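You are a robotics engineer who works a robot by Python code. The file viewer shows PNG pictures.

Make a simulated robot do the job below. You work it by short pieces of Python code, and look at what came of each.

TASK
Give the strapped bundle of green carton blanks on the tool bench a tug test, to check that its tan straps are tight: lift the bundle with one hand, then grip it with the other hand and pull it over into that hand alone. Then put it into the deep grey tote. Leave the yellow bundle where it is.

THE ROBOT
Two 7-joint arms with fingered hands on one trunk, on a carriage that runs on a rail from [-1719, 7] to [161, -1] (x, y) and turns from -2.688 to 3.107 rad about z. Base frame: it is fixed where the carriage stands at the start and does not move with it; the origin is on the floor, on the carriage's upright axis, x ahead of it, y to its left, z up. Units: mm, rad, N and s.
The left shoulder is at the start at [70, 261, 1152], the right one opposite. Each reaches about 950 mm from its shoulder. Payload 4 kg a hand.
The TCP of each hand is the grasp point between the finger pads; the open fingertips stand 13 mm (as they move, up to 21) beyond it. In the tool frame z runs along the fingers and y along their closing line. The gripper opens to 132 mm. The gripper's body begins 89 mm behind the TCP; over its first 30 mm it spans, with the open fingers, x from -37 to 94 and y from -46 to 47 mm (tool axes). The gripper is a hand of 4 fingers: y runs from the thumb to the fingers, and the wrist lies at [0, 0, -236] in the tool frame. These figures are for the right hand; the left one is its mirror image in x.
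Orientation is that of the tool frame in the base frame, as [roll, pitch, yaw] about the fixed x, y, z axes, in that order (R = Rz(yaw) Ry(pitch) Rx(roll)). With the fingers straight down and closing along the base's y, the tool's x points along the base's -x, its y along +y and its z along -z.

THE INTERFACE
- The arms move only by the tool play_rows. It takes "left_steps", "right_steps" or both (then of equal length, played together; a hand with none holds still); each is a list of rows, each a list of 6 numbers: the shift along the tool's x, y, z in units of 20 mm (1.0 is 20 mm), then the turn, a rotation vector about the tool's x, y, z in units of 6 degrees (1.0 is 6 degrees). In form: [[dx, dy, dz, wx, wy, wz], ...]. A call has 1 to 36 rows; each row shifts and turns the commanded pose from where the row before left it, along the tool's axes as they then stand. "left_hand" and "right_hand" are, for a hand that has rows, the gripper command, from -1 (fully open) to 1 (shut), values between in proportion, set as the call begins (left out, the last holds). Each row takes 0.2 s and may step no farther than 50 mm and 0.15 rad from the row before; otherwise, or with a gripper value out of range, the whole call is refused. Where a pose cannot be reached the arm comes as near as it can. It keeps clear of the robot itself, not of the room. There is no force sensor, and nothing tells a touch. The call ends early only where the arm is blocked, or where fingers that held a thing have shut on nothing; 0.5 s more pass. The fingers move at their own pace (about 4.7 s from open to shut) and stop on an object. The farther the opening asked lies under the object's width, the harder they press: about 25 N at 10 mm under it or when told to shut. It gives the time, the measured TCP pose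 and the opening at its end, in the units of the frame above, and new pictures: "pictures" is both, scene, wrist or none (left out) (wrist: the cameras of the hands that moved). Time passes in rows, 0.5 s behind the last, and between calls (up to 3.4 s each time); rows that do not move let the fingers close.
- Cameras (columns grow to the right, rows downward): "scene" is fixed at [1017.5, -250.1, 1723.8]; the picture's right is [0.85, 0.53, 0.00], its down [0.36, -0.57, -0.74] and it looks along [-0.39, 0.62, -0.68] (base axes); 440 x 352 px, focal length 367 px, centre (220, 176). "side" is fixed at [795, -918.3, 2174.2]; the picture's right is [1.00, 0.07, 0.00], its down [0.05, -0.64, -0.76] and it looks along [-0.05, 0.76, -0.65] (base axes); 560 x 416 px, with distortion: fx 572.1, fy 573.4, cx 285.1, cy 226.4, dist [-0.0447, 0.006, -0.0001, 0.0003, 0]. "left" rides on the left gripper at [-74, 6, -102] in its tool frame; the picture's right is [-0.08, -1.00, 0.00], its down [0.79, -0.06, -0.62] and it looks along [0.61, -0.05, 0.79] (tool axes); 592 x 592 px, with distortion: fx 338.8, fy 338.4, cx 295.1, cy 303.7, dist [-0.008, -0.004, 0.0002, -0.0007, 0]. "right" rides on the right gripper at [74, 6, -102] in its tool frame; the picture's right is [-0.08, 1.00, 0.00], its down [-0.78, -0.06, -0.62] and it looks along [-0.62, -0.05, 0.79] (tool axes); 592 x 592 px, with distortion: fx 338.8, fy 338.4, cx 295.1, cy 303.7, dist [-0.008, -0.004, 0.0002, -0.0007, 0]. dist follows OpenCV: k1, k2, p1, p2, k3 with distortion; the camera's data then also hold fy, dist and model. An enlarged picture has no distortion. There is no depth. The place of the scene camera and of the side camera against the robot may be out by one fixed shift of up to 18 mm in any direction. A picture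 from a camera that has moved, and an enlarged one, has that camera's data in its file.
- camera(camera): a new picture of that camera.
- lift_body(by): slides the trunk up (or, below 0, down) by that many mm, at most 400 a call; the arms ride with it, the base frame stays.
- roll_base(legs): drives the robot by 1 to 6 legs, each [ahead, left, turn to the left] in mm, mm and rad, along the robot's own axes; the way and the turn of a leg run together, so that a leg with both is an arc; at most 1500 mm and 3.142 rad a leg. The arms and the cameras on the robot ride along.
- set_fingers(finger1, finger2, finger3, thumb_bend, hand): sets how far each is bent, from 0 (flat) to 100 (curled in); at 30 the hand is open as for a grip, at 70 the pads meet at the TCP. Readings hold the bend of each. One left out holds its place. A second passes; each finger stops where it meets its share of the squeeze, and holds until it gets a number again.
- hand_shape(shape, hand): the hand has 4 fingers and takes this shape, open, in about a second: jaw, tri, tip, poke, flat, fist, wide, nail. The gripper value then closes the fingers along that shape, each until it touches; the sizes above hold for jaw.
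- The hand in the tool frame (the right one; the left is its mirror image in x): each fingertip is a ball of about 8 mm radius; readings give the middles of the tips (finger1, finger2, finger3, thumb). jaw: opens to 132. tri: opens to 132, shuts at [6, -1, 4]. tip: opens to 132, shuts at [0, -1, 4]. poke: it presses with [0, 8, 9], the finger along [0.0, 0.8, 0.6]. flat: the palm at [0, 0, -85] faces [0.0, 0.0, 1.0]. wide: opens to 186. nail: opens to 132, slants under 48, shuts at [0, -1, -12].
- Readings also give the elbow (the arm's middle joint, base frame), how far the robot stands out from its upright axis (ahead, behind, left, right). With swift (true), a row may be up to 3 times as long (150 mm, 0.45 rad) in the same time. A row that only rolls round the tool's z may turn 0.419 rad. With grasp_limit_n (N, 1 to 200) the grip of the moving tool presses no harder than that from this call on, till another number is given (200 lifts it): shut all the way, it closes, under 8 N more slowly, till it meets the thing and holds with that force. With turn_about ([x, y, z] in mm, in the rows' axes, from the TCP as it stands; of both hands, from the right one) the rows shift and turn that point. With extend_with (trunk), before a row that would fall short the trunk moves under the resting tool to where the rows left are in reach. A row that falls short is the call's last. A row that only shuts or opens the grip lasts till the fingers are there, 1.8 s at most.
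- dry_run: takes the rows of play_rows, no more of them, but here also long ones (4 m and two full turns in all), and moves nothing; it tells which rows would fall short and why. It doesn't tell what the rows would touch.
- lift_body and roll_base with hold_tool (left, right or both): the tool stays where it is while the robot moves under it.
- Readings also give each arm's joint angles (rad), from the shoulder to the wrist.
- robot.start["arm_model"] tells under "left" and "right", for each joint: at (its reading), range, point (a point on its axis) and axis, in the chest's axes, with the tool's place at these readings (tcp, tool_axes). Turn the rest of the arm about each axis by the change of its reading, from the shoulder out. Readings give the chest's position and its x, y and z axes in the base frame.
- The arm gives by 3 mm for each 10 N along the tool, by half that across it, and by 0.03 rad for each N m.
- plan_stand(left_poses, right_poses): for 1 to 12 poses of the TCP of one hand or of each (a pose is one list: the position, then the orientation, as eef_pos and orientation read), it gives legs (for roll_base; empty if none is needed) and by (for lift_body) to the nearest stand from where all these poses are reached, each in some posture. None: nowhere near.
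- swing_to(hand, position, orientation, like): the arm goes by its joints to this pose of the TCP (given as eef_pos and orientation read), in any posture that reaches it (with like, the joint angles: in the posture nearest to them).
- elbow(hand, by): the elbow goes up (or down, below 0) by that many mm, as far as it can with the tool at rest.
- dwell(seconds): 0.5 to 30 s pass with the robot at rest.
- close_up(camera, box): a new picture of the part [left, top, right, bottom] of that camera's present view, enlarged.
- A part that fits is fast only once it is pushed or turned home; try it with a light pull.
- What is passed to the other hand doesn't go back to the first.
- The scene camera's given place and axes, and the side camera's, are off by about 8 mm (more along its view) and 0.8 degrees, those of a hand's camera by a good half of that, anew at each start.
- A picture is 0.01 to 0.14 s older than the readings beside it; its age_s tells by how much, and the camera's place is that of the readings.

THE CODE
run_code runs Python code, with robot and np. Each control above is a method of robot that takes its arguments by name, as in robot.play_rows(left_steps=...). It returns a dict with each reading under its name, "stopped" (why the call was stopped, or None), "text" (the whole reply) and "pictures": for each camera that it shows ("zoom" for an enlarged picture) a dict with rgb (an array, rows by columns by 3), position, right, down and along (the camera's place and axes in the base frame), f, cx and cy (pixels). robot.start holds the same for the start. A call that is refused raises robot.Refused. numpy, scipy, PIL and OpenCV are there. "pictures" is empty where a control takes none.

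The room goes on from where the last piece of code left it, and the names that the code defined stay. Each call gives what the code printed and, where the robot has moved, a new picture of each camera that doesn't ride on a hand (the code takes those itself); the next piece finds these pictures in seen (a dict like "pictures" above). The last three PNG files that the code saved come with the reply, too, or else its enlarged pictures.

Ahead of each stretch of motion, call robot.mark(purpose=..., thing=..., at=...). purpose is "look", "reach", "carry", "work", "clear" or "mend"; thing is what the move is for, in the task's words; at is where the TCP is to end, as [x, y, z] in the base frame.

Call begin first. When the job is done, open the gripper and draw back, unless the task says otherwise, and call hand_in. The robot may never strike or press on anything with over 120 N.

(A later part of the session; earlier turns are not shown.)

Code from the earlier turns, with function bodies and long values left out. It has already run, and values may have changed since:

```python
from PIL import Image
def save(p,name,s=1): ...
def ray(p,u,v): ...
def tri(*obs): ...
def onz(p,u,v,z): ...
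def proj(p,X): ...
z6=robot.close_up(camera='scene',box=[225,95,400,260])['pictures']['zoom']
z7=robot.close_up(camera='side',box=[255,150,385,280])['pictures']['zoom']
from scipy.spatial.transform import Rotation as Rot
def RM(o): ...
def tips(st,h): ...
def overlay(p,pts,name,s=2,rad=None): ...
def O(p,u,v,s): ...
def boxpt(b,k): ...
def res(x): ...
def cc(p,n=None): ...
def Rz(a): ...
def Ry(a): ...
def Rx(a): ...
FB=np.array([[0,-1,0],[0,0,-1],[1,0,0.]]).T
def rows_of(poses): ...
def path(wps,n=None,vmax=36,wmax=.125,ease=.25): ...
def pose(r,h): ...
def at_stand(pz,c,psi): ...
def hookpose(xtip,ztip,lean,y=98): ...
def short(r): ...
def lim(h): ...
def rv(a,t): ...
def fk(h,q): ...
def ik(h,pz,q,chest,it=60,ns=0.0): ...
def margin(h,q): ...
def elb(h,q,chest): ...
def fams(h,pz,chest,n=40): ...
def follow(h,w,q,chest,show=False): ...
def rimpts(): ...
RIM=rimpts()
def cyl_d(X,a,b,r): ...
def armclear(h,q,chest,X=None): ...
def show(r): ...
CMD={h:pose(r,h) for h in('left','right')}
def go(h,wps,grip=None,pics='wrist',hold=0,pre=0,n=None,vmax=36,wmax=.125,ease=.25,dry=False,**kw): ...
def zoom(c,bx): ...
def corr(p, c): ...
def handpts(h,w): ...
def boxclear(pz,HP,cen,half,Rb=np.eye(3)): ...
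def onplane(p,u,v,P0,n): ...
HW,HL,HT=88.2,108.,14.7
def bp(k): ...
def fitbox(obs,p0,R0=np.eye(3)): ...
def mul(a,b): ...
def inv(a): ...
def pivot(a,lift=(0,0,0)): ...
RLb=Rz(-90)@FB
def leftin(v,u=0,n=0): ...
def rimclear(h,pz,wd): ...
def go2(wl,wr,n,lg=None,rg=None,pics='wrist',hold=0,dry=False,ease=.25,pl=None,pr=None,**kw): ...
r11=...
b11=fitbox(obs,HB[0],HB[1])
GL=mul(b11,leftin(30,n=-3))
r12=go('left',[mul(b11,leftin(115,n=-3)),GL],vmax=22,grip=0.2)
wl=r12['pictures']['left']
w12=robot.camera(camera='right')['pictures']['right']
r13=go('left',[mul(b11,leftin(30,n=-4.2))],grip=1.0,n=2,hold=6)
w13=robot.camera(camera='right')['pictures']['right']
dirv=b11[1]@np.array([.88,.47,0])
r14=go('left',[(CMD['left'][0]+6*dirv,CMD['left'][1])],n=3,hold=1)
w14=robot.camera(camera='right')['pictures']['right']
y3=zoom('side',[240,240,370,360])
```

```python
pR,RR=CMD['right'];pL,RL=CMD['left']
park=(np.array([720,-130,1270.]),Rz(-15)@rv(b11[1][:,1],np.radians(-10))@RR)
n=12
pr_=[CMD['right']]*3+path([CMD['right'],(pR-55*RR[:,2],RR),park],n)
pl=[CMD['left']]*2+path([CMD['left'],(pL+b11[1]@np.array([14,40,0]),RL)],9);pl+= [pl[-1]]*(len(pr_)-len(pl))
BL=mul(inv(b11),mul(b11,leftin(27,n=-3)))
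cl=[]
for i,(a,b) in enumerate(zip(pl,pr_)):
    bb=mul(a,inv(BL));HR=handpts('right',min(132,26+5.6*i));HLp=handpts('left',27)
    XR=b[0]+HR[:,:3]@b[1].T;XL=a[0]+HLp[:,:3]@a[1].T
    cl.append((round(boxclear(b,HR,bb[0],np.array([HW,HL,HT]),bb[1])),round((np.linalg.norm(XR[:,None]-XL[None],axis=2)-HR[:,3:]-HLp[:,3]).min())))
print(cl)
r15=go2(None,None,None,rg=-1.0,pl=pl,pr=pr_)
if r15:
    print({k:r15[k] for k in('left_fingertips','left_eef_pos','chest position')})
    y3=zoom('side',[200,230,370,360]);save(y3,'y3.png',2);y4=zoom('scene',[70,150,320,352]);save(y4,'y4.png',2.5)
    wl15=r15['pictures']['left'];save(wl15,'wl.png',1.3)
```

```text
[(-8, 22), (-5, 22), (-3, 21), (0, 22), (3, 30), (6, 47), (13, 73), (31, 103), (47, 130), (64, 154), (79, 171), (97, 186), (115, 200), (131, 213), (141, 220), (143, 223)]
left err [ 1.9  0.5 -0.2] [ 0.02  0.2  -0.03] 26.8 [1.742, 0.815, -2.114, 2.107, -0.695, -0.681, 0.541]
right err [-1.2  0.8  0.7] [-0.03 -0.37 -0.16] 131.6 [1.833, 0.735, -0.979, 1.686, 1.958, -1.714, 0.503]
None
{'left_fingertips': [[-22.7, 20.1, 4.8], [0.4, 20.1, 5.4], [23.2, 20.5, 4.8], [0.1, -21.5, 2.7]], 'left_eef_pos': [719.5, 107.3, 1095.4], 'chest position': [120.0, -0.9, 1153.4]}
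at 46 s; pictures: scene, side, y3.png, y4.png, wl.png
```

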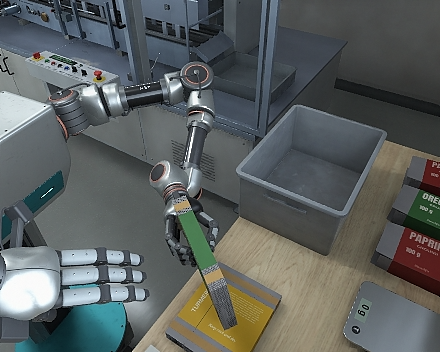

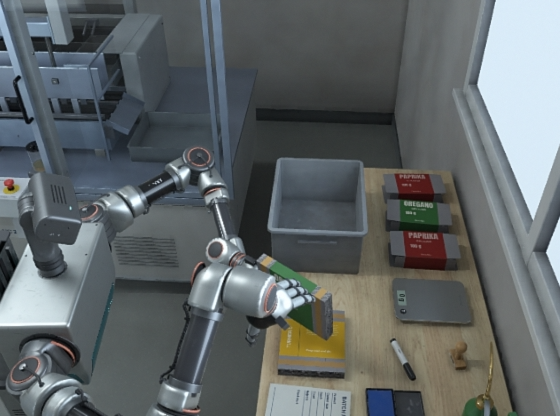

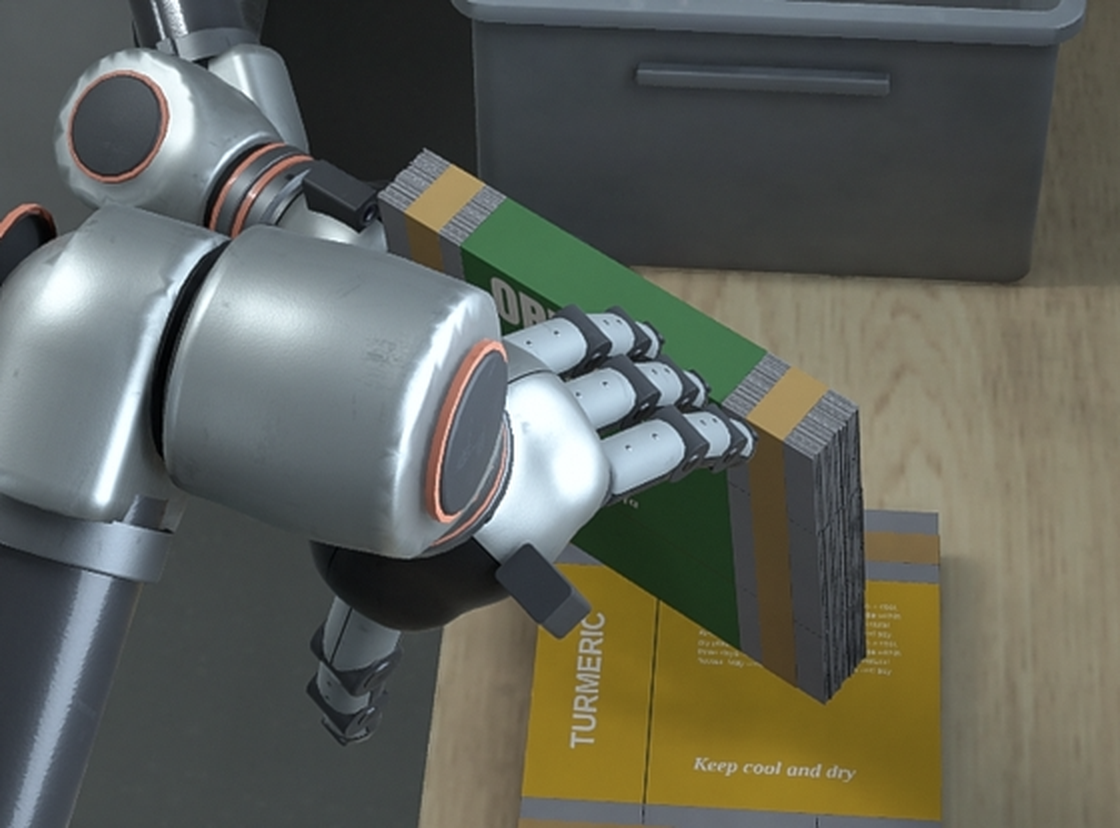

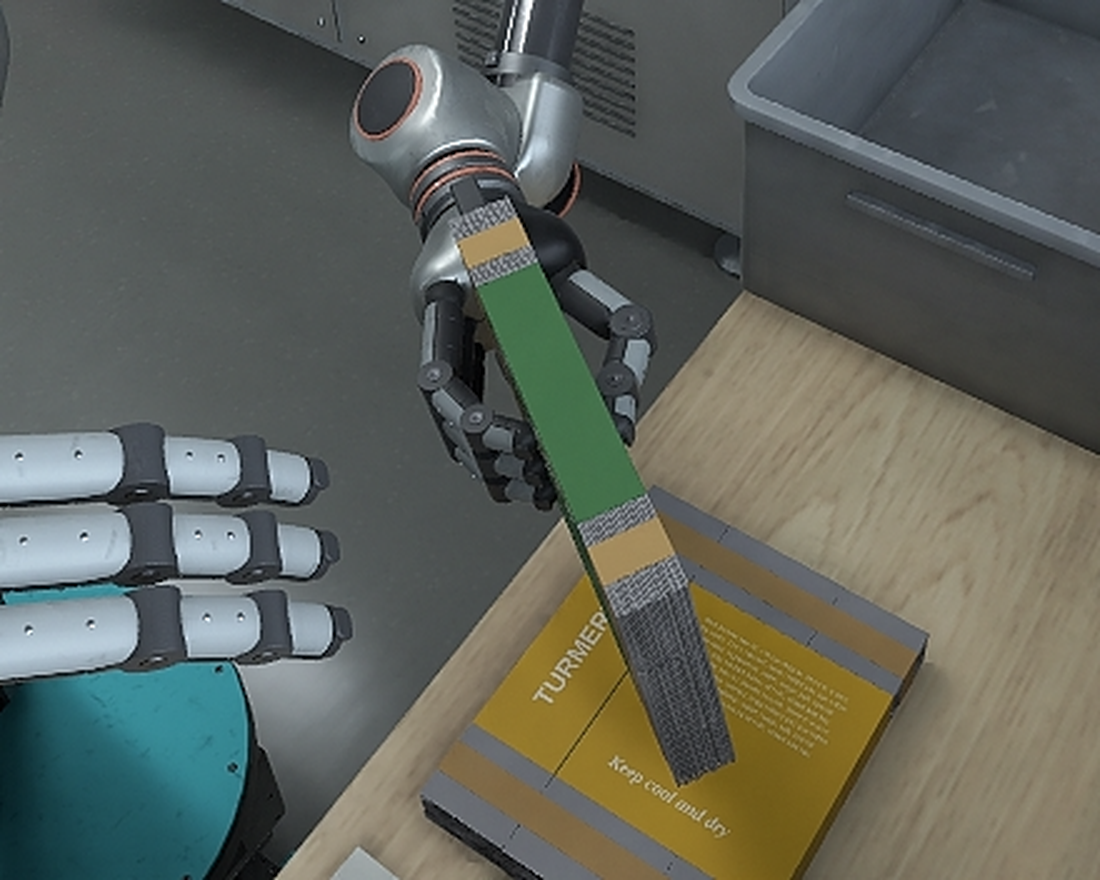

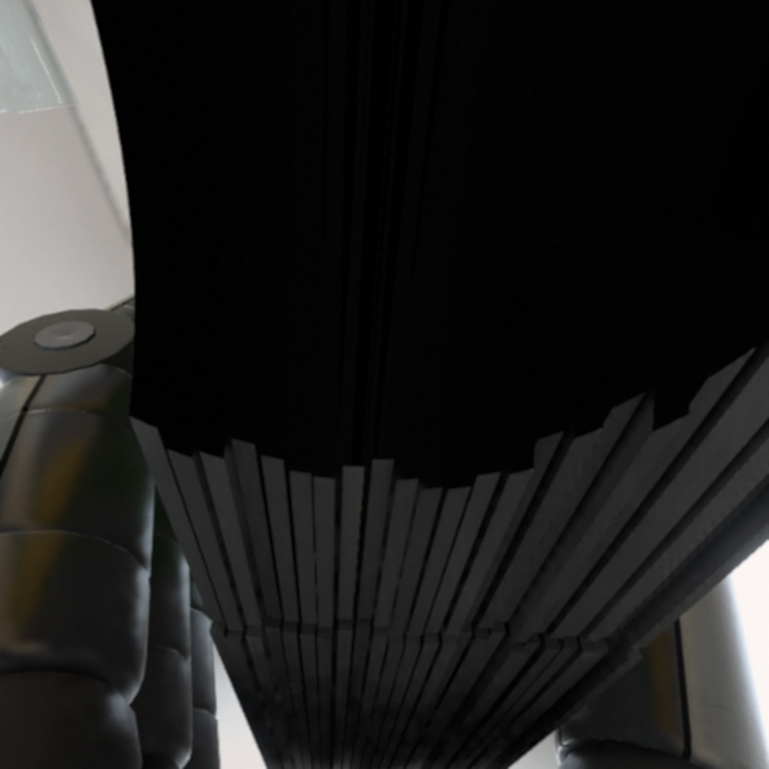

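```python
b15=fitbox([((0,1,0),O(y3,379,197,2)),((0,1,1),O(y3,425,148,2)),((0,0,0),O(y3,814,459,2)),((0,0,1),O(y3,859,407,2)),((1,0,0),O(y3,824,704,2)),((1,0,1),O(y3,866,653,2)),
((0,1,0),O(y4,451,219,2.5)),((0,1,1),O(y4,509,197,2.5)),((0,0,0),O(y4,619,618,2.5)),((0,0,1),O(y4,689,584,2.5)),((1,0,0),O(y4,679,787,2.5)),((1,0,1),O(y4,736,759,2.5))],[740,90,1095],b11[1])
LB=mul(inv(pose(r15,'left')),b15);print(LB[0],LB[1],Rot.from_matrix(LB[1]@RLb).as_rotvec(degrees=True))
print((tips(r15,'left')-b15[0])@b15[1])
# tote rim and floor, drawn for a check
for p,s,pts in((z6,2.3,[(151,366),(430,55),(852,182),(650,570),(400,466),(760,362),(640,114),(290,207)]),(z7,2,[(251,494),(308,58),(813,80),(835,519),(540,508),(827,300),(560,66),(277,280)])):
    print([onz(cc(p),u/s,v/s,1077)[:2].tolist() for u,v in pts])
print([onz(cc(z7),u/2,v/2,904).tolist() for u,v in[(318,313),(783,329),(793,515),(297,495)]],[onz(cc(z6),u/2.3,v/2.3,904).tolist() for u,v in[(403,263),(745,386),(277,413)]])
```

```text
cen [ 741.3   94.5 1091.7] rpy [12.3 80.9 66.9] rms 0.42
bottom corners [[815.5, 7.5, 1172.8], [639.2, 132.1, 1180.2], [826.5, 33.3, 998.7], [650.2, 157.9, 1006.0]]
[-4.0233 -1.8264 25.1214] [[-0.9994  0.0345 -0.0009]
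 [ 0.0011  0.0059 -1.    ]
 [-0.0345 -0.9994 -0.006 ]] [ 0.3405 -1.9769 -0.0554]
[[ 19.39    19.7945 -21.7888]
 [ -3.717   19.9918 -21.8123]
 [-26.4823  21.3804 -22.2285]
 [ -3.3685  22.4334  19.8033]]
[[652.1, 390.1], [652.3, 758.4], [926.3, 759.9], [927.1, 389.2], [797.1, 390.8], [927.5, 566.4], [793.6, 763.8], [650.4, 557.8]]
[[653.6, 387.4], [651.9, 761.9], [928.1, 757.3], [927.3, 386.7], [789.7, 385.9], [929.2, 557.4], [790.4, 762.6], [651.9, 556.7]]
[[656.2, 758.8, 904.0], [924.6, 760.6, 904.0], [926.0, 594.5, 904.0], [657.0, 594.1, 904.0]] [[656.6, 757.8, 904.0], [906.5, 756.7, 904.0], [652.5, 566.1, 904.0]]
at 46 s; pictures: none, as the robot has not moved
```

```python
chest=(np.array(r15['chest position']),Rz(np.degrees(.103)))
CMD['left']=(pose(r15,'left')[0],CMD['left'][1])
def btote(th,yp=731,zp=904,xc=790):
    Rb=Rz(90)@Ry(th)@FB@RLb.T
    return np.array([xc,yp,zp])-Rb@np.array([0,-HL,-HT]),Rb
def hand_for(b):return mul(b,inv(LB))
def brim(pz):
    b=mul(pz,LB);q_=np.abs((RIM-b[0])@b[1])-[HW,HL,HT];return round(np.linalg.norm(np.maximum(q_,0),axis=1).min())
TH=46
Tt=hand_for(btote(TH));print(Tt[0])
wc=[(np.array([735,205,1195.]),Rz(-14)@Ry(10)@Rx(-56)@FB),(np.array([770,420,1232.]),Rz(45)@Ry(30)@Rx(-18)@FB),(Tt[0]+[0,-32,185],Tt[1])]
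ps=path([CMD['left']]+wc+[(Tt[0]+[0,-8,90],Tt[1]),Tt]);q=np.array(r15['left_joint angles'])
for i,pz in enumerate(ps):
    q,e=ik('left',pz,q,chest,8,.1);a=armclear('left',q,chest)
    if i%2==0 or i==len(ps)-1:print(pz[0].round(),q.round(2),round(e,3),'bundle',brim(pz),'hand',rimclear('left',pz,27),a['wrist'],a['fore'])
qT=q
for th in(38,42,46,50):
    qq,e=ik('left',hand_for(btote(th)),qT,chest);print(th,armclear('left',qq,chest))
for th in(58,62,66,70,74):
    Rt=Rz(90)@Ry(th)@FB;pz=(np.array([790,515,917.])-Rt@np.array([0,55,5]),Rt)
    qq,e=ik('left',pz,qT,chest);print('end',th,pz[0].round(),round(e,3),armclear('left',qq,chest))
go('left',wc+[Tt],dry=True)
```

```text
[ 793.1524  647.7985 1008.9004]
[ 720.  107. 1095.] [ 1.72  0.82 -2.09  2.11 -0.69 -0.68  0.52] 0.0 bundle 204 hand 114 84 74
[ 720.  111. 1101.] [ 1.71  0.83 -2.06  2.12 -0.64 -0.67  0.45] 0.0 bundle 200 hand 115 86 78
[ 722.  122. 1116.] [ 1.76  0.85 -2.07  2.17 -0.5  -0.7   0.31] 0.0 bundle 183 hand 120 88 86
[ 725.  141. 1141.] [ 1.87  0.87 -2.1   2.23 -0.31 -0.74  0.13] 0.0 bundle 156 hand 132 94 101
[ 729.  170. 1172.] [ 2.02  0.89 -2.14  2.28 -0.07 -0.82 -0.09] 0.0 bundle 129 hand 118 113 125
[ 736.  209. 1196.] [ 2.15  0.89 -2.17  2.32  0.17 -0.94 -0.34] 0.0 bundle 111 hand 100 137 151
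[ 743.  252. 1209.] [ 2.23  0.88 -2.16  2.32  0.39 -1.09 -0.56] 0.0 bundle 70 hand 98 158 171
[ 750.  295. 1220.] [ 2.26  0.85 -2.12  2.28  0.59 -1.26 -0.75] 0.0 bundle 39 hand 111 174 186
[ 758.  340. 1227.] [ 2.27  0.81 -2.08  2.19  0.76 -1.42 -0.89] 0.0 bundle 72 hand 111 184 196
[ 765.  388. 1231.] [ 2.26  0.76 -2.04  2.05  0.92 -1.56 -0.99] 0.0 bundle 101 hand 112 189 201
[ 772.  436. 1232.] [ 2.24  0.7  -2.03  1.86  1.05 -1.67 -1.07] 0.0 bundle 92 hand 122 193 204
[ 780.  492. 1227.] [ 2.21  0.67 -2.04  1.64  1.15 -1.73 -1.16] 0.0 bundle 75 hand 133 194 204
[ 787.  553. 1217.] [ 2.15  0.62 -2.05  1.36  1.22 -1.75 -1.27] 0.0 bundle 59 hand 150 192 205
[ 793.  613. 1196.] [ 2.05  0.54 -2.06  1.    1.27 -1.74 -1.41] 0.0 bundle 51 hand 137 184 193
[ 793.  635. 1133.] [ 1.96  0.6  -2.05  1.05  1.23 -1.69 -1.35] 0.0 bundle 35 hand 106 127 142
[ 793.  642. 1079.] [ 1.89  0.65 -2.04  1.13  1.18 -1.64 -1.28] 0.0 bundle 50 hand 70 77 92
[ 793.  646. 1040.] [ 1.82  0.67 -2.02  1.14  1.14 -1.61 -1.24] 0.0 bundle 50 hand 44 46 59
[ 793.  648. 1017.] [ 1.77  0.68 -2.    1.15  1.11 -1.59 -1.22] 0.0 bundle 50 hand 35 28 42
[ 793.  648. 1009.] [ 1.75  0.69 -1.97  1.15  1.09 -1.6  -1.21] 0.0 bundle 50 hand 34 23 36
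38 {'off': 65, 'wrist': -20, 'fore': -7, 'hand': 40, 'side': array([-0.45, -0.54, -0.71])}
42 {'off': 65, 'wrist': -2, 'fore': 12, 'hand': 66, 'side': array([-0.4 , -0.61, -0.69])}
46 {'off': 65, 'wrist': 23, 'fore': 36, 'hand': 91, 'side': array([-0.35, -0.67, -0.66])}
50 {'off': 65, 'wrist': 48, 'fore': 50, 'hand': 91, 'side': array([-0.29, -0.73, -0.62])}
end 58 [790. 559. 950.] 0.0 {'off': 65, 'wrist': -9, 'fore': -1, 'hand': 28, 'side': array([-0.47, -0.75, -0.47])}
end 62 [790. 561. 947.] 0.0 {'off': 65, 'wrist': -4, 'fore': 7, 'hand': 42, 'side': array([-0.43, -0.8 , -0.42])}
end 66 [790. 563. 944.] 0.0 {'off': 65, 'wrist': 3, 'fore': 18, 'hand': 56, 'side': array([-0.39, -0.84, -0.37])}
end 70 [790. 565. 941.] 0.0 {'off': 65, 'wrist': 13, 'fore': 30, 'hand': 69, 'side': array([-0.35, -0.88, -0.32])}
end 74 [790. 566. 937.] 0.0 {'off': 65, 'wrist': 26, 'fore': 36, 'hand': 83, 'side': array([-0.31, -0.91, -0.26])}
DRY 36 every row is in reach
left fingertips at the last pose, as now bent (base frame): [[770.0, 637.0, 991.0], [793.0, 636.0, 991.0], [816.0, 636.0, 992.0], [793.0, 665.0, 1022.0]]
at 46 s; pictures: scene, side
```

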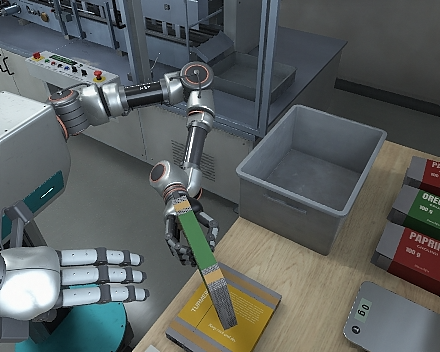

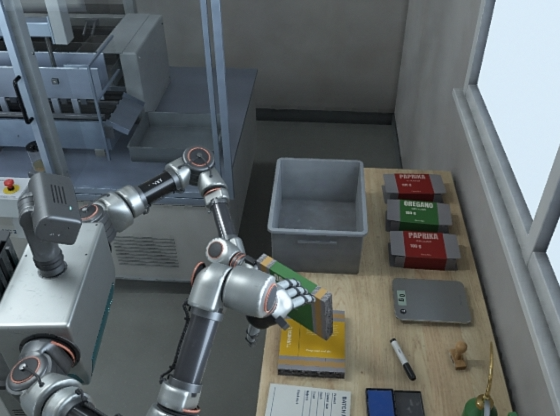

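```python
TH=42;Tt=hand_for(btote(TH))
opts={}
for name,w1_,w2_ in [('a',(np.array([700,150,1185.]),Rz(-42)@Ry(25)@Rx(-70)@FB),(np.array([745,340,1235.]),Rz(5)@Ry(40)@Rx(-40)@FB)),
                     ('b',(np.array([710,160,1185.]),Rz(-35)@Ry(25)@Rx(-65)@FB),(np.array([750,350,1235.]),Rz(15)@Ry(38)@Rx(-35)@FB)),
                     ('c',(np.array([715,170,1190.]),Rz(-25)@Ry(28)@Rx(-65)@FB),(np.array([755,370,1240.]),Rz(30)@Ry(42)@Rx(-30)@FB))]:
    wc=[w1_,w2_,(Tt[0]+[0,-45,190],Rz(-4)@Tt[1]),(Tt[0]+[0,-10,100],Tt[1])];opts[name]=wc
    ps=path([CMD['left']]+wc,vmax=42,wmax=.135,ease=.2);q=np.array(r15['left_joint angles']);mx=0;B_=[];Q=[]
    for pz in ps:
        q2,e=ik('left',pz,q,chest);mx=max(mx,np.abs(q2-q).max());q=q2;B_.append(brim(pz));Q.append(q)
    print(name,len(ps)-1,q.round(2),'max dq',round(mx,2),'bundle clear',min(B_),'margin',round(min(margin('left',k) for k in Q),2))
    if len(ps)<=36:
        rows=rows_of(ps)
        print('  ',short(robot.dry_run(left_steps=rows)))
        print('  +',short(robot.dry_run(left_steps=rows+[[0,0,0,0,0,25]])));print('  -',short(robot.dry_run(left_steps=rows+[[0,0,0,0,0,-25]])))
print({k:v for k,v in r15.items() if 'allow' in k})
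```

```text
a 27 [ 2.1   0.45 -2.57  0.71 -1.55  1.42  1.54] max dq 0.67 bundle clear 21 margin 0.0
   every row is in reach
  + left hand would fall short: row 28 (row 28: joint 3, 7 at its end (1 is at the shoulder); short by 2.0 mm and 0.785 rad; another posture of the arm reaches the last pose;
  - every row is in reach
b 26 [ 2.13  0.48 -2.57  1.18  1.52 -1.43 -1.18] max dq 0.5 bundle clear 21 margin 0.0
   every row is in reach
  + left hand would fall short: row 27 (row 27: joint 3, 7 at its end (1 is at the shoulder); short by 0.0 mm and 0.803 rad; another posture of the arm reaches the last pose;
  - every row is in reach
c 25 [ 2.13  0.48 -2.57  1.18  1.52 -1.43 -1.18] max dq 0.39 bundle clear 22 margin 0.0
   every row is in reach
  + left hand would fall short: row 26 (row 26: joint 7 at its end (1 is at the shoulder); short by 0.0 mm and 0.803 rad; another posture of the arm reaches the last pose; wi
  - every row is in reach
{"left joints allow a turn about the tool's z of": [3.84, -4.887], "right joints allow a turn about the tool's z of": [2.618, -3.491]}
at 46 s; pictures: scene, side
```

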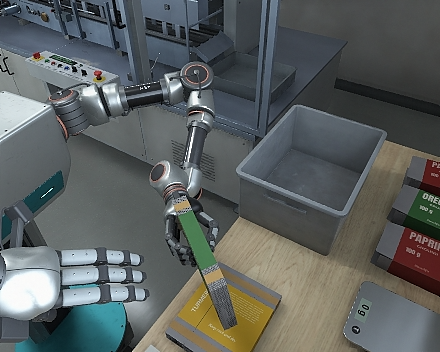

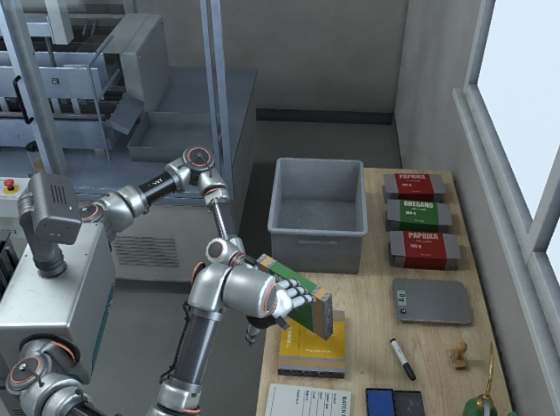

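```python
TH=48;Tt=hand_for(btote(TH,yp=728))
wc=[(np.array([733,195,1198.]),Rz(-16)@Ry(10)@Rx(-56)@FB),(np.array([770,420,1236.]),Rz(45)@Ry(30)@Rx(-18)@FB),(Tt[0]+[0,-40,175],Rz(-2)@Tt[1]),(Tt[0]+[0,-15,90],Tt[1]),(Tt[0]+[0,-5,30],Tt[1])]
ps=path([CMD['left']]+wc,vmax=36,wmax=.125,ease=.2);q=np.array(r15['left_joint angles']);o=[]
for pz in ps:
    q,e=ik('left',pz,q,chest,8,.1);a=armclear('left',q,chest);o.append((brim(pz),rimclear('left',pz,27),a['wrist'],a['fore']))
print(len(ps)-1,np.min(o,0))
if len(ps)<=37 and np.min(o)>22:
    robot.mark(purpose='carry',thing='bundle of green carton blanks into the deep grey tote',at=[float(v) for v in Tt[0]])
    r16=go('left',wc,vmax=36,wmax=.125,ease=.2)
    print({k:r16[k] for k in('stopped','left_grip_width','left_bend','left_fingertips','left_eef_pos','left_joint angles','chest position')})
    y3=zoom('side',[245,140,395,280]);save(y3,'y3.png',2);y4=zoom('scene',[205,75,405,260]);save(y4,'y4.png',2.5)
```

```text
32 [42 46 54 67]
32 rows; err [-0.6  0.3  0.7] [-0.21  0.24 -0.08]
{'stopped': None, 'left_grip_width': 26.8, 'left_bend': [63.0, 63.0, 63.0, 62.0], 'left_fingertips': [[-22.7, 20.1, 4.8], [0.4, 20.1, 5.4], [23.2, 20.5, 4.8], [0.1, -21.5, 2.7]], 'left_eef_pos': [792.6, 643.8, 1042.4], 'left_joint angles': [1.887, 0.658, -2.119, 1.143, 1.246, -1.567, -1.236], 'chest position': [120.1, -0.5, 1153.2]}
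at 53 s; pictures: scene, side, y3.png, y4.png
```

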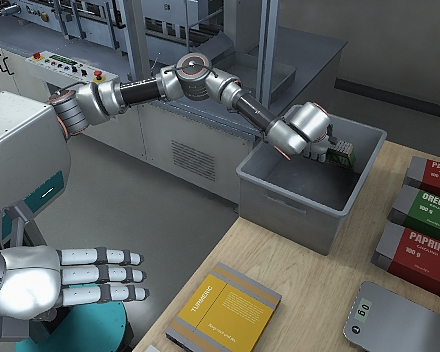

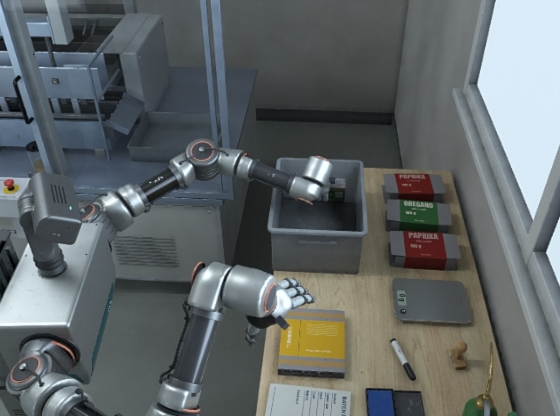

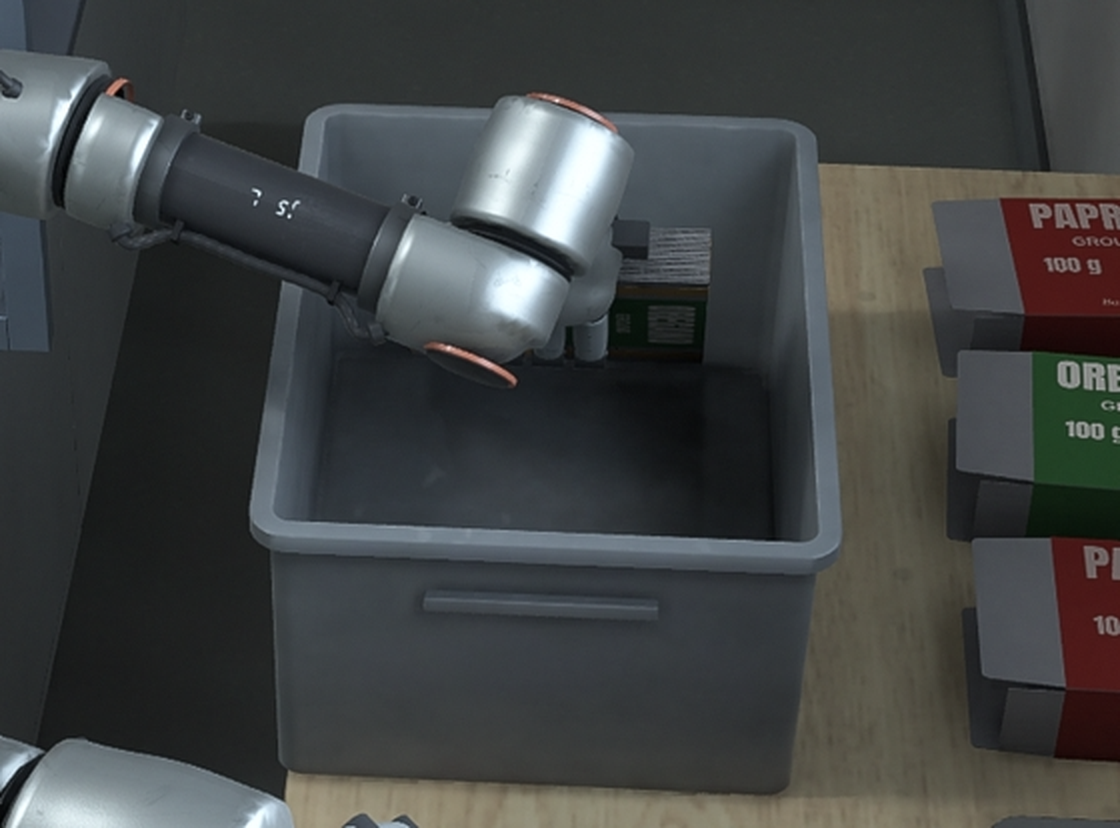

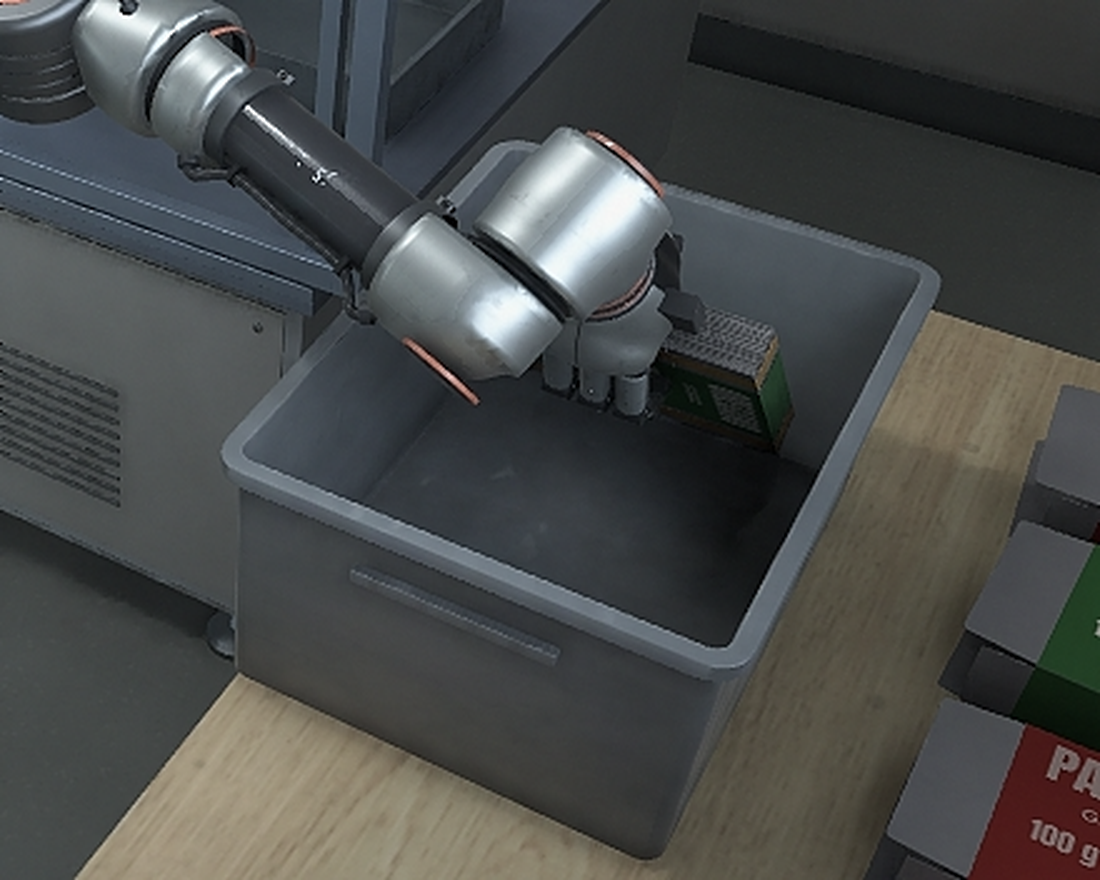

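```python
bp_=mul(pose(r16,'left'),LB);print(bp_[0],Rot.from_matrix(bp_[1]).as_euler('xyz',degrees=True))
for k in[(0,1,0),(0,1,1),(0,0,0),(0,0,1)]:
    X=bp_[0]+bp_[1]@bp(k);print(k,X.round(1),(proj(cc(y3),X)*2).round(),(proj(cc(y4),X)*2.5).round())
cap,e=tri((cc(y3),471/2,365/2),(cc(y4),441/2.5,372/2.5));q=np.array(r16['left_joint angles'])
f=fk('left',q);W=chest[0]+chest[1]@f[2][5];print(cap,e,W,np.linalg.norm(cap-W),(cap-W)/np.linalg.norm(cap-W),armclear('left',q,chest))
print('cable',tri((cc(y3),376/2,338/2),(cc(y4),360/2.5,318/2.5)))
print('floor mark',tri((cc(y3),434/2,476/2),(cc(y4),503/2.5,473/2.5)))
y5=zoom('scene',[315,130,375,180]);y6=zoom('side',[318,168,368,205])
def bright(p,name,s,gm=.6):
    Image.fromarray((255*(p['rgb']/255.)**gm).astype('uint8')).resize((int(p['rgb'].shape[1]*s),int(p['rgb'].shape[0]*s)),Image.LANCZOS).save(name)
for p,nm in((y5,'y5.png'),(y6,'y6.png')):
    p2=cc(p);p2['rgb']=(255*(p['rgb']/255.)**.6).astype('uint8');overlay(p2,[bp_[0]+bp_[1]@bp(k) for k in[(0,1,0),(0,1,1),(0,0,0),(0,0,1)]],nm,2)
```

```text
[ 789.3986  661.8869 1024.7018] [ 48.2121  -0.2378 179.9222]
(0, 1, 0) [ 877.8  578.8 1095.1] [715. 284.] [758. 379.]
(0, 1, 1) [ 877.9  600.8 1114.7] [717. 231.] [779. 331.]
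(0, 0, 0) [877.3 722.8 934. ] [694. 360.] [771. 450.]
(0, 0, 1) [877.4 744.7 953.6] [696. 313.] [788. 410.]
[ 751.4  416.9 1156.7] [0.1, 0.1] [ 783.8118  487.5817 1220.6409] 100.67204122588797 [-0.322  -0.7021 -0.6351] {'off': 65, 'wrist': 57, 'fore': 71, 'hand': 93, 'side': array([-0.33, -0.7 , -0.63])}
cable (array([ 704. ,  416.3, 1172.1]), [0.2, 0.2])
floor mark (array([724.1, 636.3, 905.5]), [0.1, 0.1])
y5.png [ 877.8  578.8 1095.1] 493.2 346.3 3
y5.png [ 877.9  600.8 1114.7] 554.4 204.7 3
y5.png [877.3 722.8 934. ] 529.9 556.1 3
y5.png [877.4 744.7 953.6] 580.7 438.2 3
y6.png [ 877.8  578.8 1095.1] 631.3 446.8 3
y6.png [ 877.9  600.8 1114.7] 638.9 247.3 3
y6.png [877.3 722.8 934. ] 554.4 734.5 3
y6.png [877.4 744.7 953.6] 561.4 555.1 3
at 53 s; pictures: y5.png, y6.png
```

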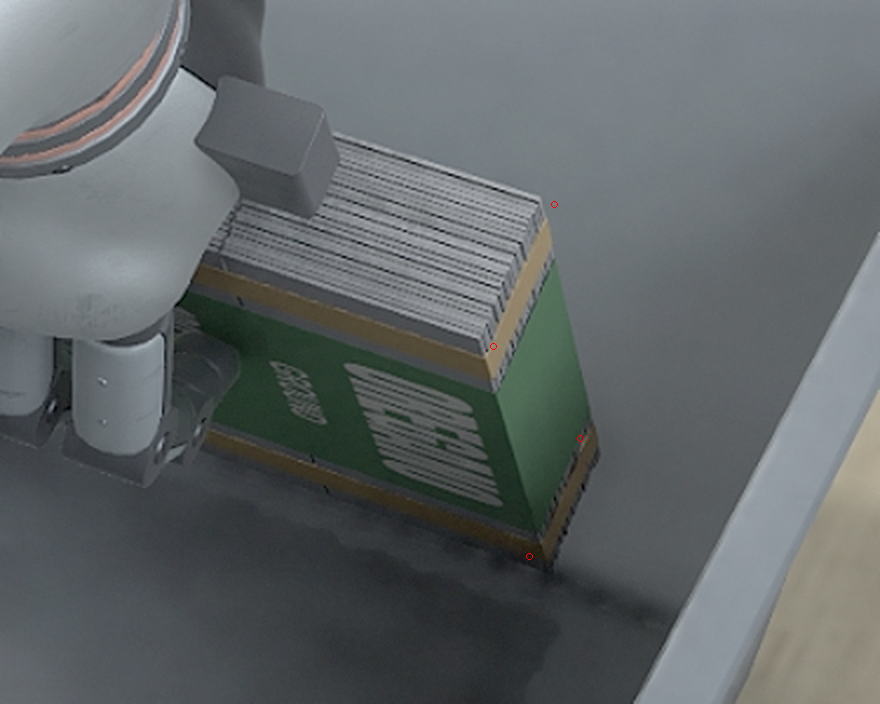

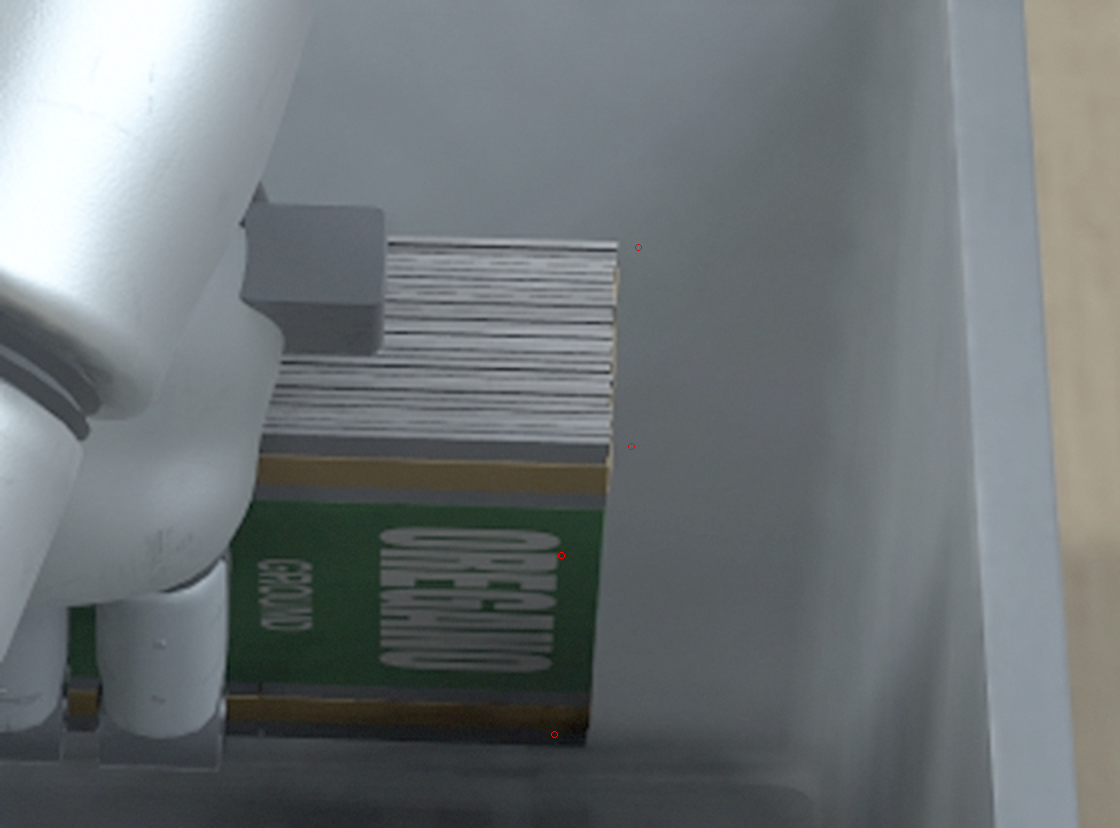

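```python
b16=fitbox([((0,1,0),O(y5,481,338,2)),((0,1,1),O(y5,541,196,2)),((0,0,0),O(y5,551,571,2)),((0,0,1),O(y5,601,451,2)),
((0,1,0),O(y6,609,443,2)),((0,1,1),O(y6,618,242,2)),((0,0,0),O(y6,585,745,2)),([-36.5,HL,-HT],O(y5,222,252,2)),([-36.5,-HL,-HT],O(y6,260,735,2))],*bp_)
LB=mul(inv(CMD['left']),b16);print(LB[0],Rot.from_matrix(LB[1]@RLb).as_rotvec(degrees=True))
Tt=hand_for(btote(TH,yp=728,zp=903));print(Tt[0],Rot.from_matrix(Tt[1]@CMD['left'][1].T).as_rotvec(degrees=True))
qq,e=ik('left',Tt,q,chest);print(armclear('left',qq,chest))
if np.linalg.norm(Tt[0]-CMD['left'][0])<40 and Rot.from_matrix(Tt[1]@CMD['left'][1].T).magnitude()<.06:
    r17=go('left',[Tt],vmax=9)
    print({k:r17[k] for k in('stopped','left_grip_width','left_bend','left_fingertips','left_eef_pos','left_joint angles','chest position')})
    y5=zoom('scene',[315,135,375,185]);y6=zoom('side',[315,172,370,213]);bright(y5,'y5.png',2);bright(y6,'y6.png',2)
```

```text
cen [ 790.4  666.  1019.8] rpy [ 48.8   1.5 178.7] rms 0.17
bottom corners [[882.3, 724.1, 931.2], [874.8, 581.9, 1093.7], [706.0, 728.0, 926.5], [698.5, 585.9, 1089.0]]
[-3.8435 -2.2383 31.2718] [-0.4751  0.0138 -0.1086]
[ 793.8466  643.8855 1014.6439] [0.8175 1.5091 1.2983]
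{'off': 65, 'wrist': 29, 'fore': 43, 'hand': 87, 'side': array([-0.35, -0.69, -0.63])}
5 rows; err [ 0.4 -1.7  0.2] [ 0.01 -0.08  0.01]
{'stopped': None, 'left_grip_width': 26.8, 'left_bend': [63.0, 63.0, 63.0, 62.0], 'left_fingertips': [[-22.7, 20.1, 4.8], [0.4, 20.1, 5.4], [23.2, 20.5, 4.8], [0.1, -21.5, 2.7]], 'left_eef_pos': [794.2, 642.2, 1014.8], 'left_joint angles': [1.833, 0.634, -2.124, 1.108, 1.234, -1.562, -1.208], 'chest position': [120.3, -0.5, 1153.3]}
at 54 s; pictures: scene, side, y5.png, y6.png
```

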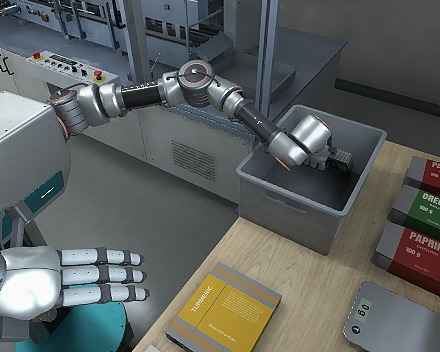

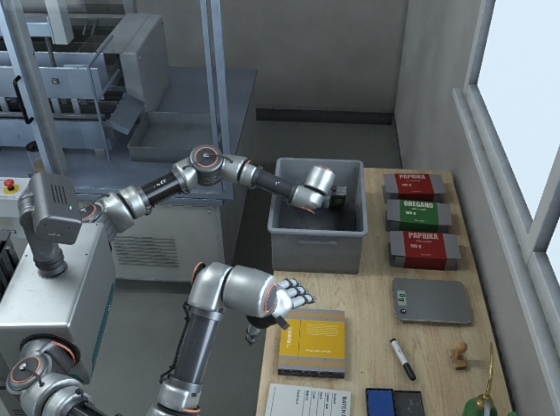

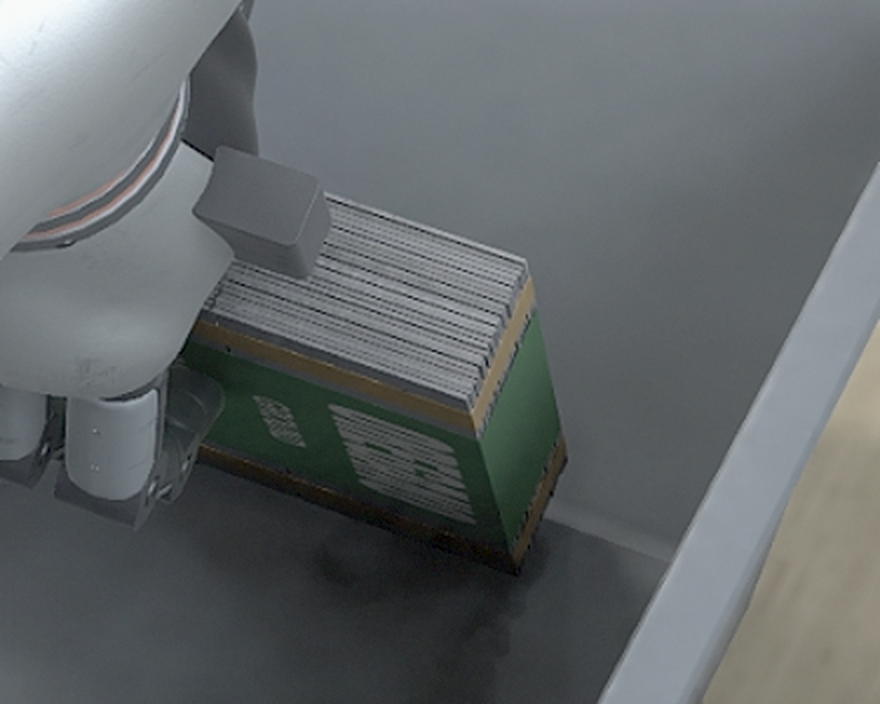

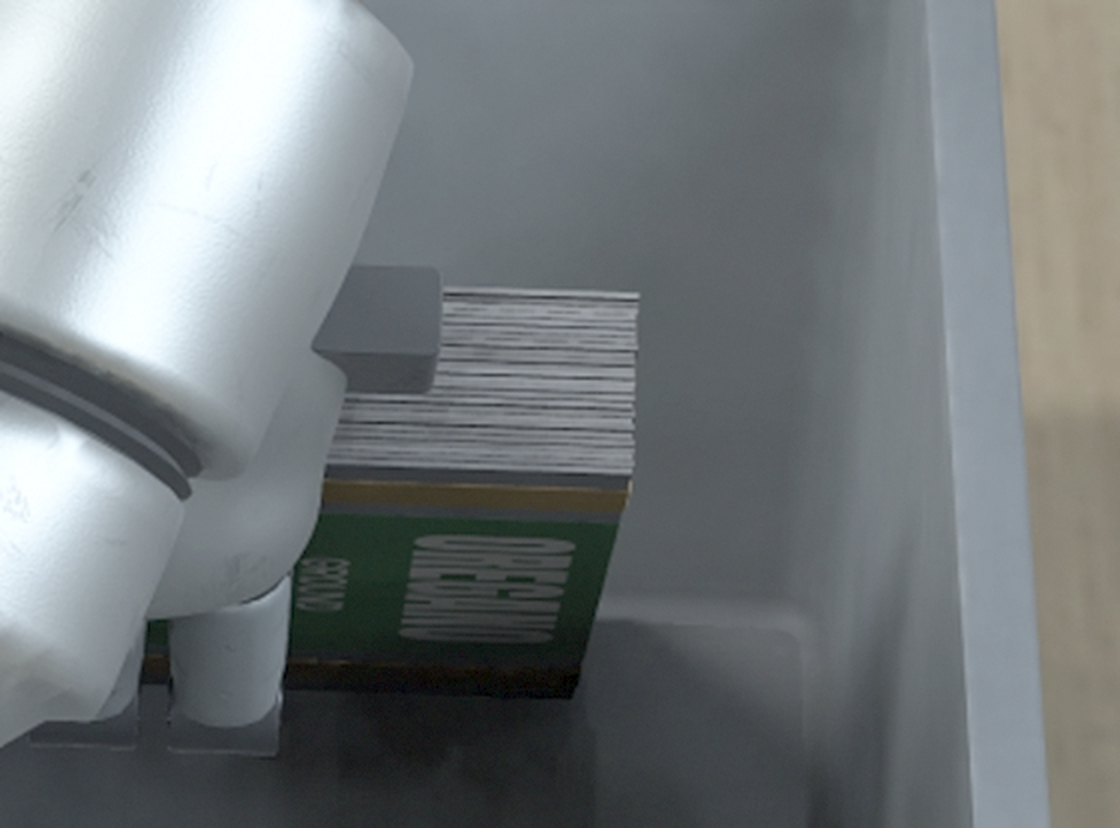

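```python
b17=fitbox([((0,1,0),O(y5,468,396,2)),((0,1,1),O(y5,526,259,2)),((0,0,0),O(y5,519,575,2)),((0,0,1),O(y5,569,458,2)),
((0,1,0),O(y6,632,474,2)),((0,1,1),O(y6,640,293,2)),((0,0,0),O(y6,572,697,2))],*btote(TH,728))
robot.mark(purpose='carry',thing='bundle of green carton blanks: lay it flat in the deep grey tote',at=[794.,535.,927.])
r18=robot.set_fingers(finger1=63,finger2=63,finger3=63,thumb_bend=14,hand='left')
print({k:r18[k] for k in('stopped','time','left_grip_width','left_bend','left_fingertips','left_eef_pos','left_joint angles')})
y5=zoom('scene',[290,115,380,190]);y6=zoom('side',[300,160,370,213]);bright(y5,'y5.png',2);bright(y6,'y6.png',2)
save(robot.camera(camera='left')['pictures']['left'],'wl.png',1.3)
```

```text
cen [791.7 665.2 994.4] rpy [ 47.4   0.  179.6] rms 0.16
bottom corners [[880.3, 726.8, 905.0], [879.3, 580.7, 1064.0], [703.9, 728.0, 904.9], [702.9, 581.8, 1063.9]]
{'stopped': None, 'time': 55.6, 'left_grip_width': 71.4, 'left_bend': [64.0, 64.0, 63.0, 46.0], 'left_fingertips': [[-23.4, 19.2, 3.9], [-0.9, 19.7, 3.7], [23.2, 20.3, 4.0], [0.1, -63.7, 5.7]], 'left_eef_pos': [794.0, 642.0, 1015.3], 'left_joint angles': [1.833, 0.634, -2.124, 1.11, 1.232, -1.562, -1.206]}
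at 56 s; pictures: scene, side, y5.png, y6.png, wl.png
```

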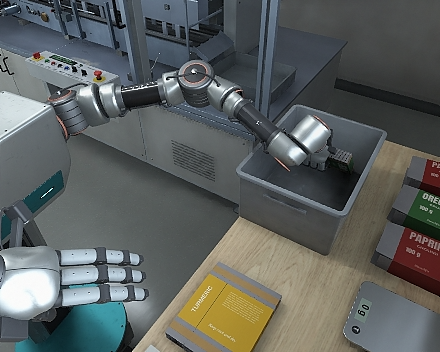

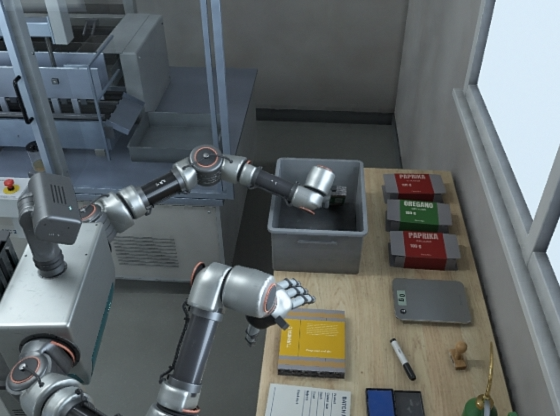

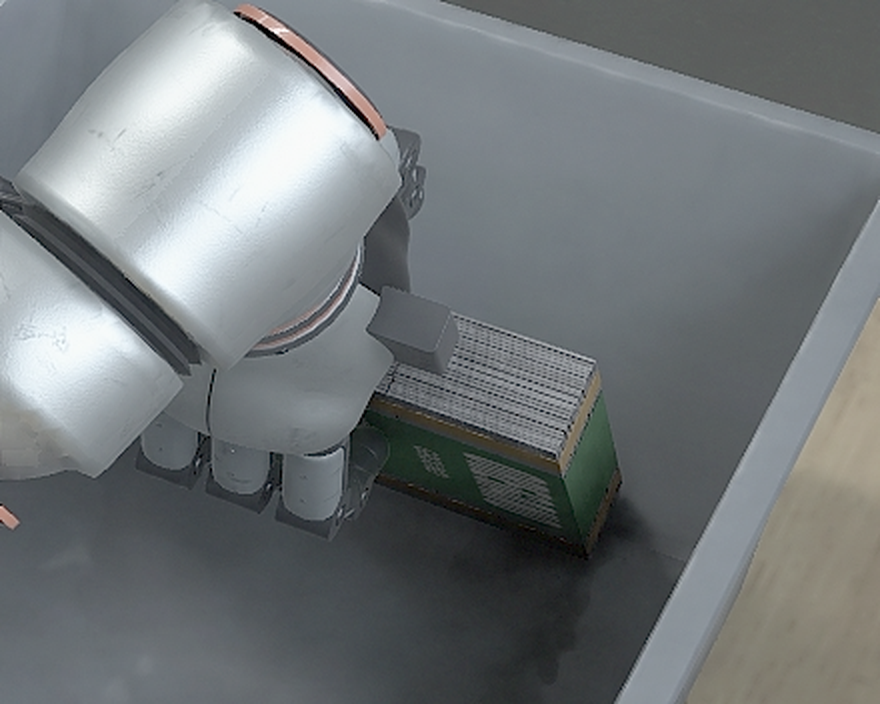

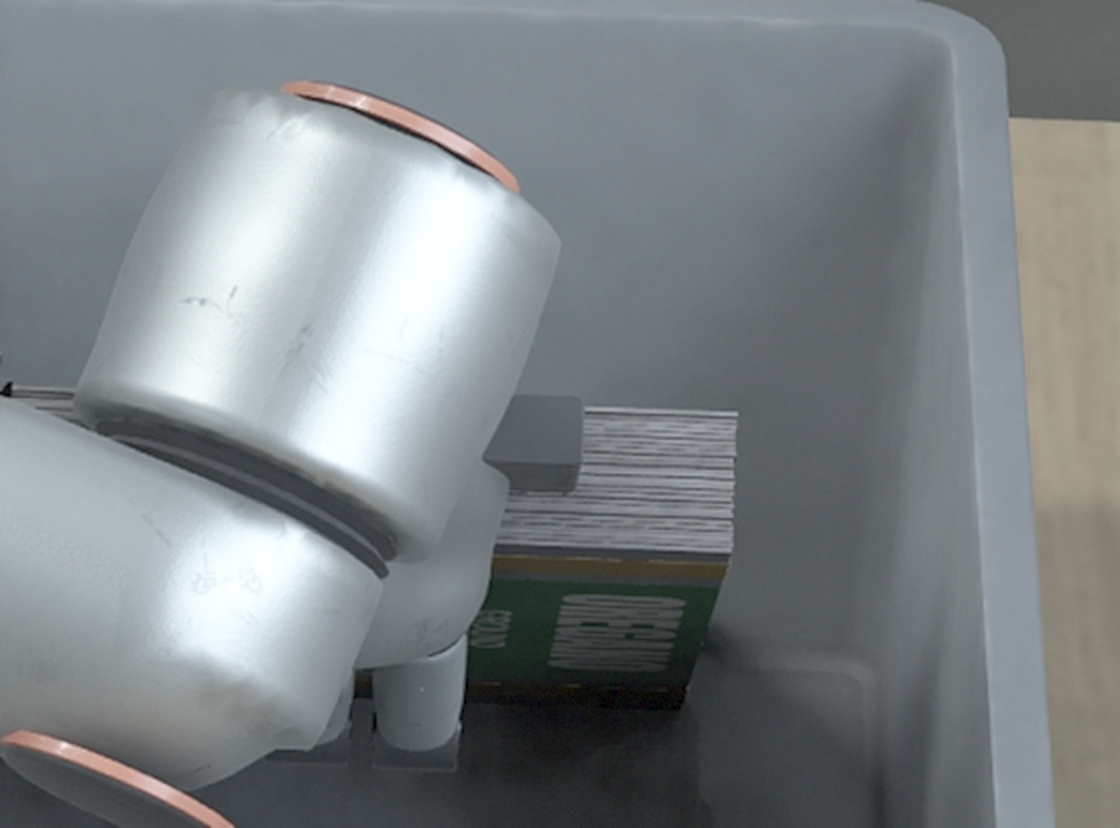

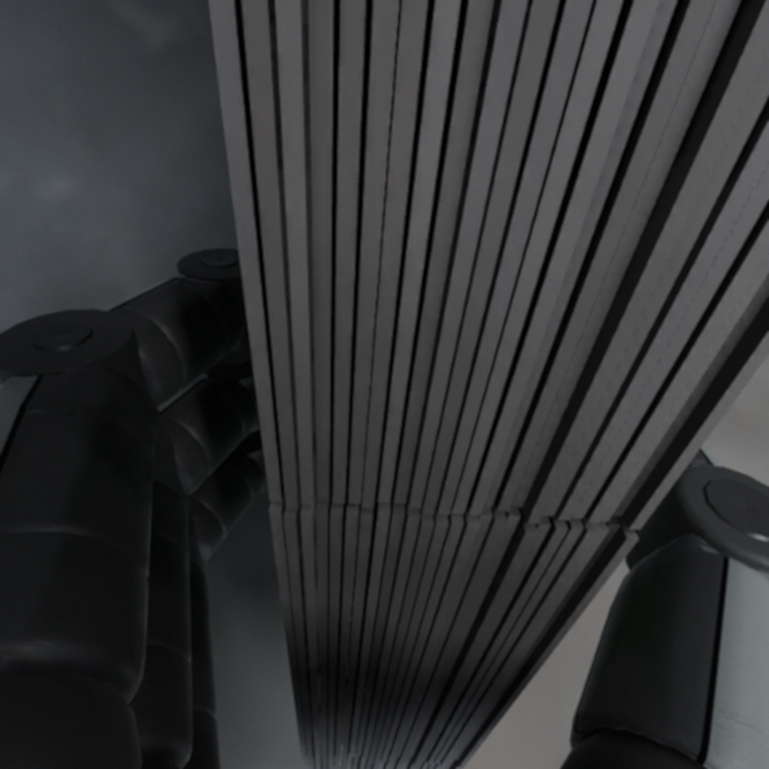

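```python
rc=robot.camera(camera='left');print(rc['text'][:600])
print(robot.dry_run(left_steps=[[0]*6])['text'])
b18=fitbox([((0,1,0),O(y5,559,451,2)),((0,1,1),O(y5,596,360,2)),((0,0,0),O(y5,589,560,2)),((0,0,1),O(y5,622,484,2)),
((0,1,0),O(y6,731,555,2)),((0,1,1),O(y6,739,411,2)),((0,0,0),O(y6,682,709,2))],*b17)
print((tips(r18,'left')-b18[0])@b18[1])
y5=zoom('scene',[315,135,375,185]);y6=zoom('side',[315,172,370,213]);bright(y5,'y5.png',2);bright(y6,'y6.png',2)
```

```text
taken
every row is in reach
left fingertips at the last pose, as now bent (base frame): [[770.0, 632.0, 999.0], [793.0, 632.0, 999.0], [816.0, 631.0, 998.0], [794.0, 694.0, 1054.0]]
cen [791.3 671.9 991.7] rpy [  46.6   -0.2 -180. ] rms 0.41
bottom corners [[879.2, 735.4, 902.9], [879.7, 587.0, 1059.8], [702.8, 735.3, 903.4], [703.3, 586.9, 1060.4]]
[[ 20.6901  33.8732 -24.8428]
 [ -1.81    34.2159 -25.2561]
 [-25.9134  34.0696 -25.7703]
 [ -2.5181  31.0713  58.1116]]
at 56 s; pictures: scene, side, y5.png, y6.png
```

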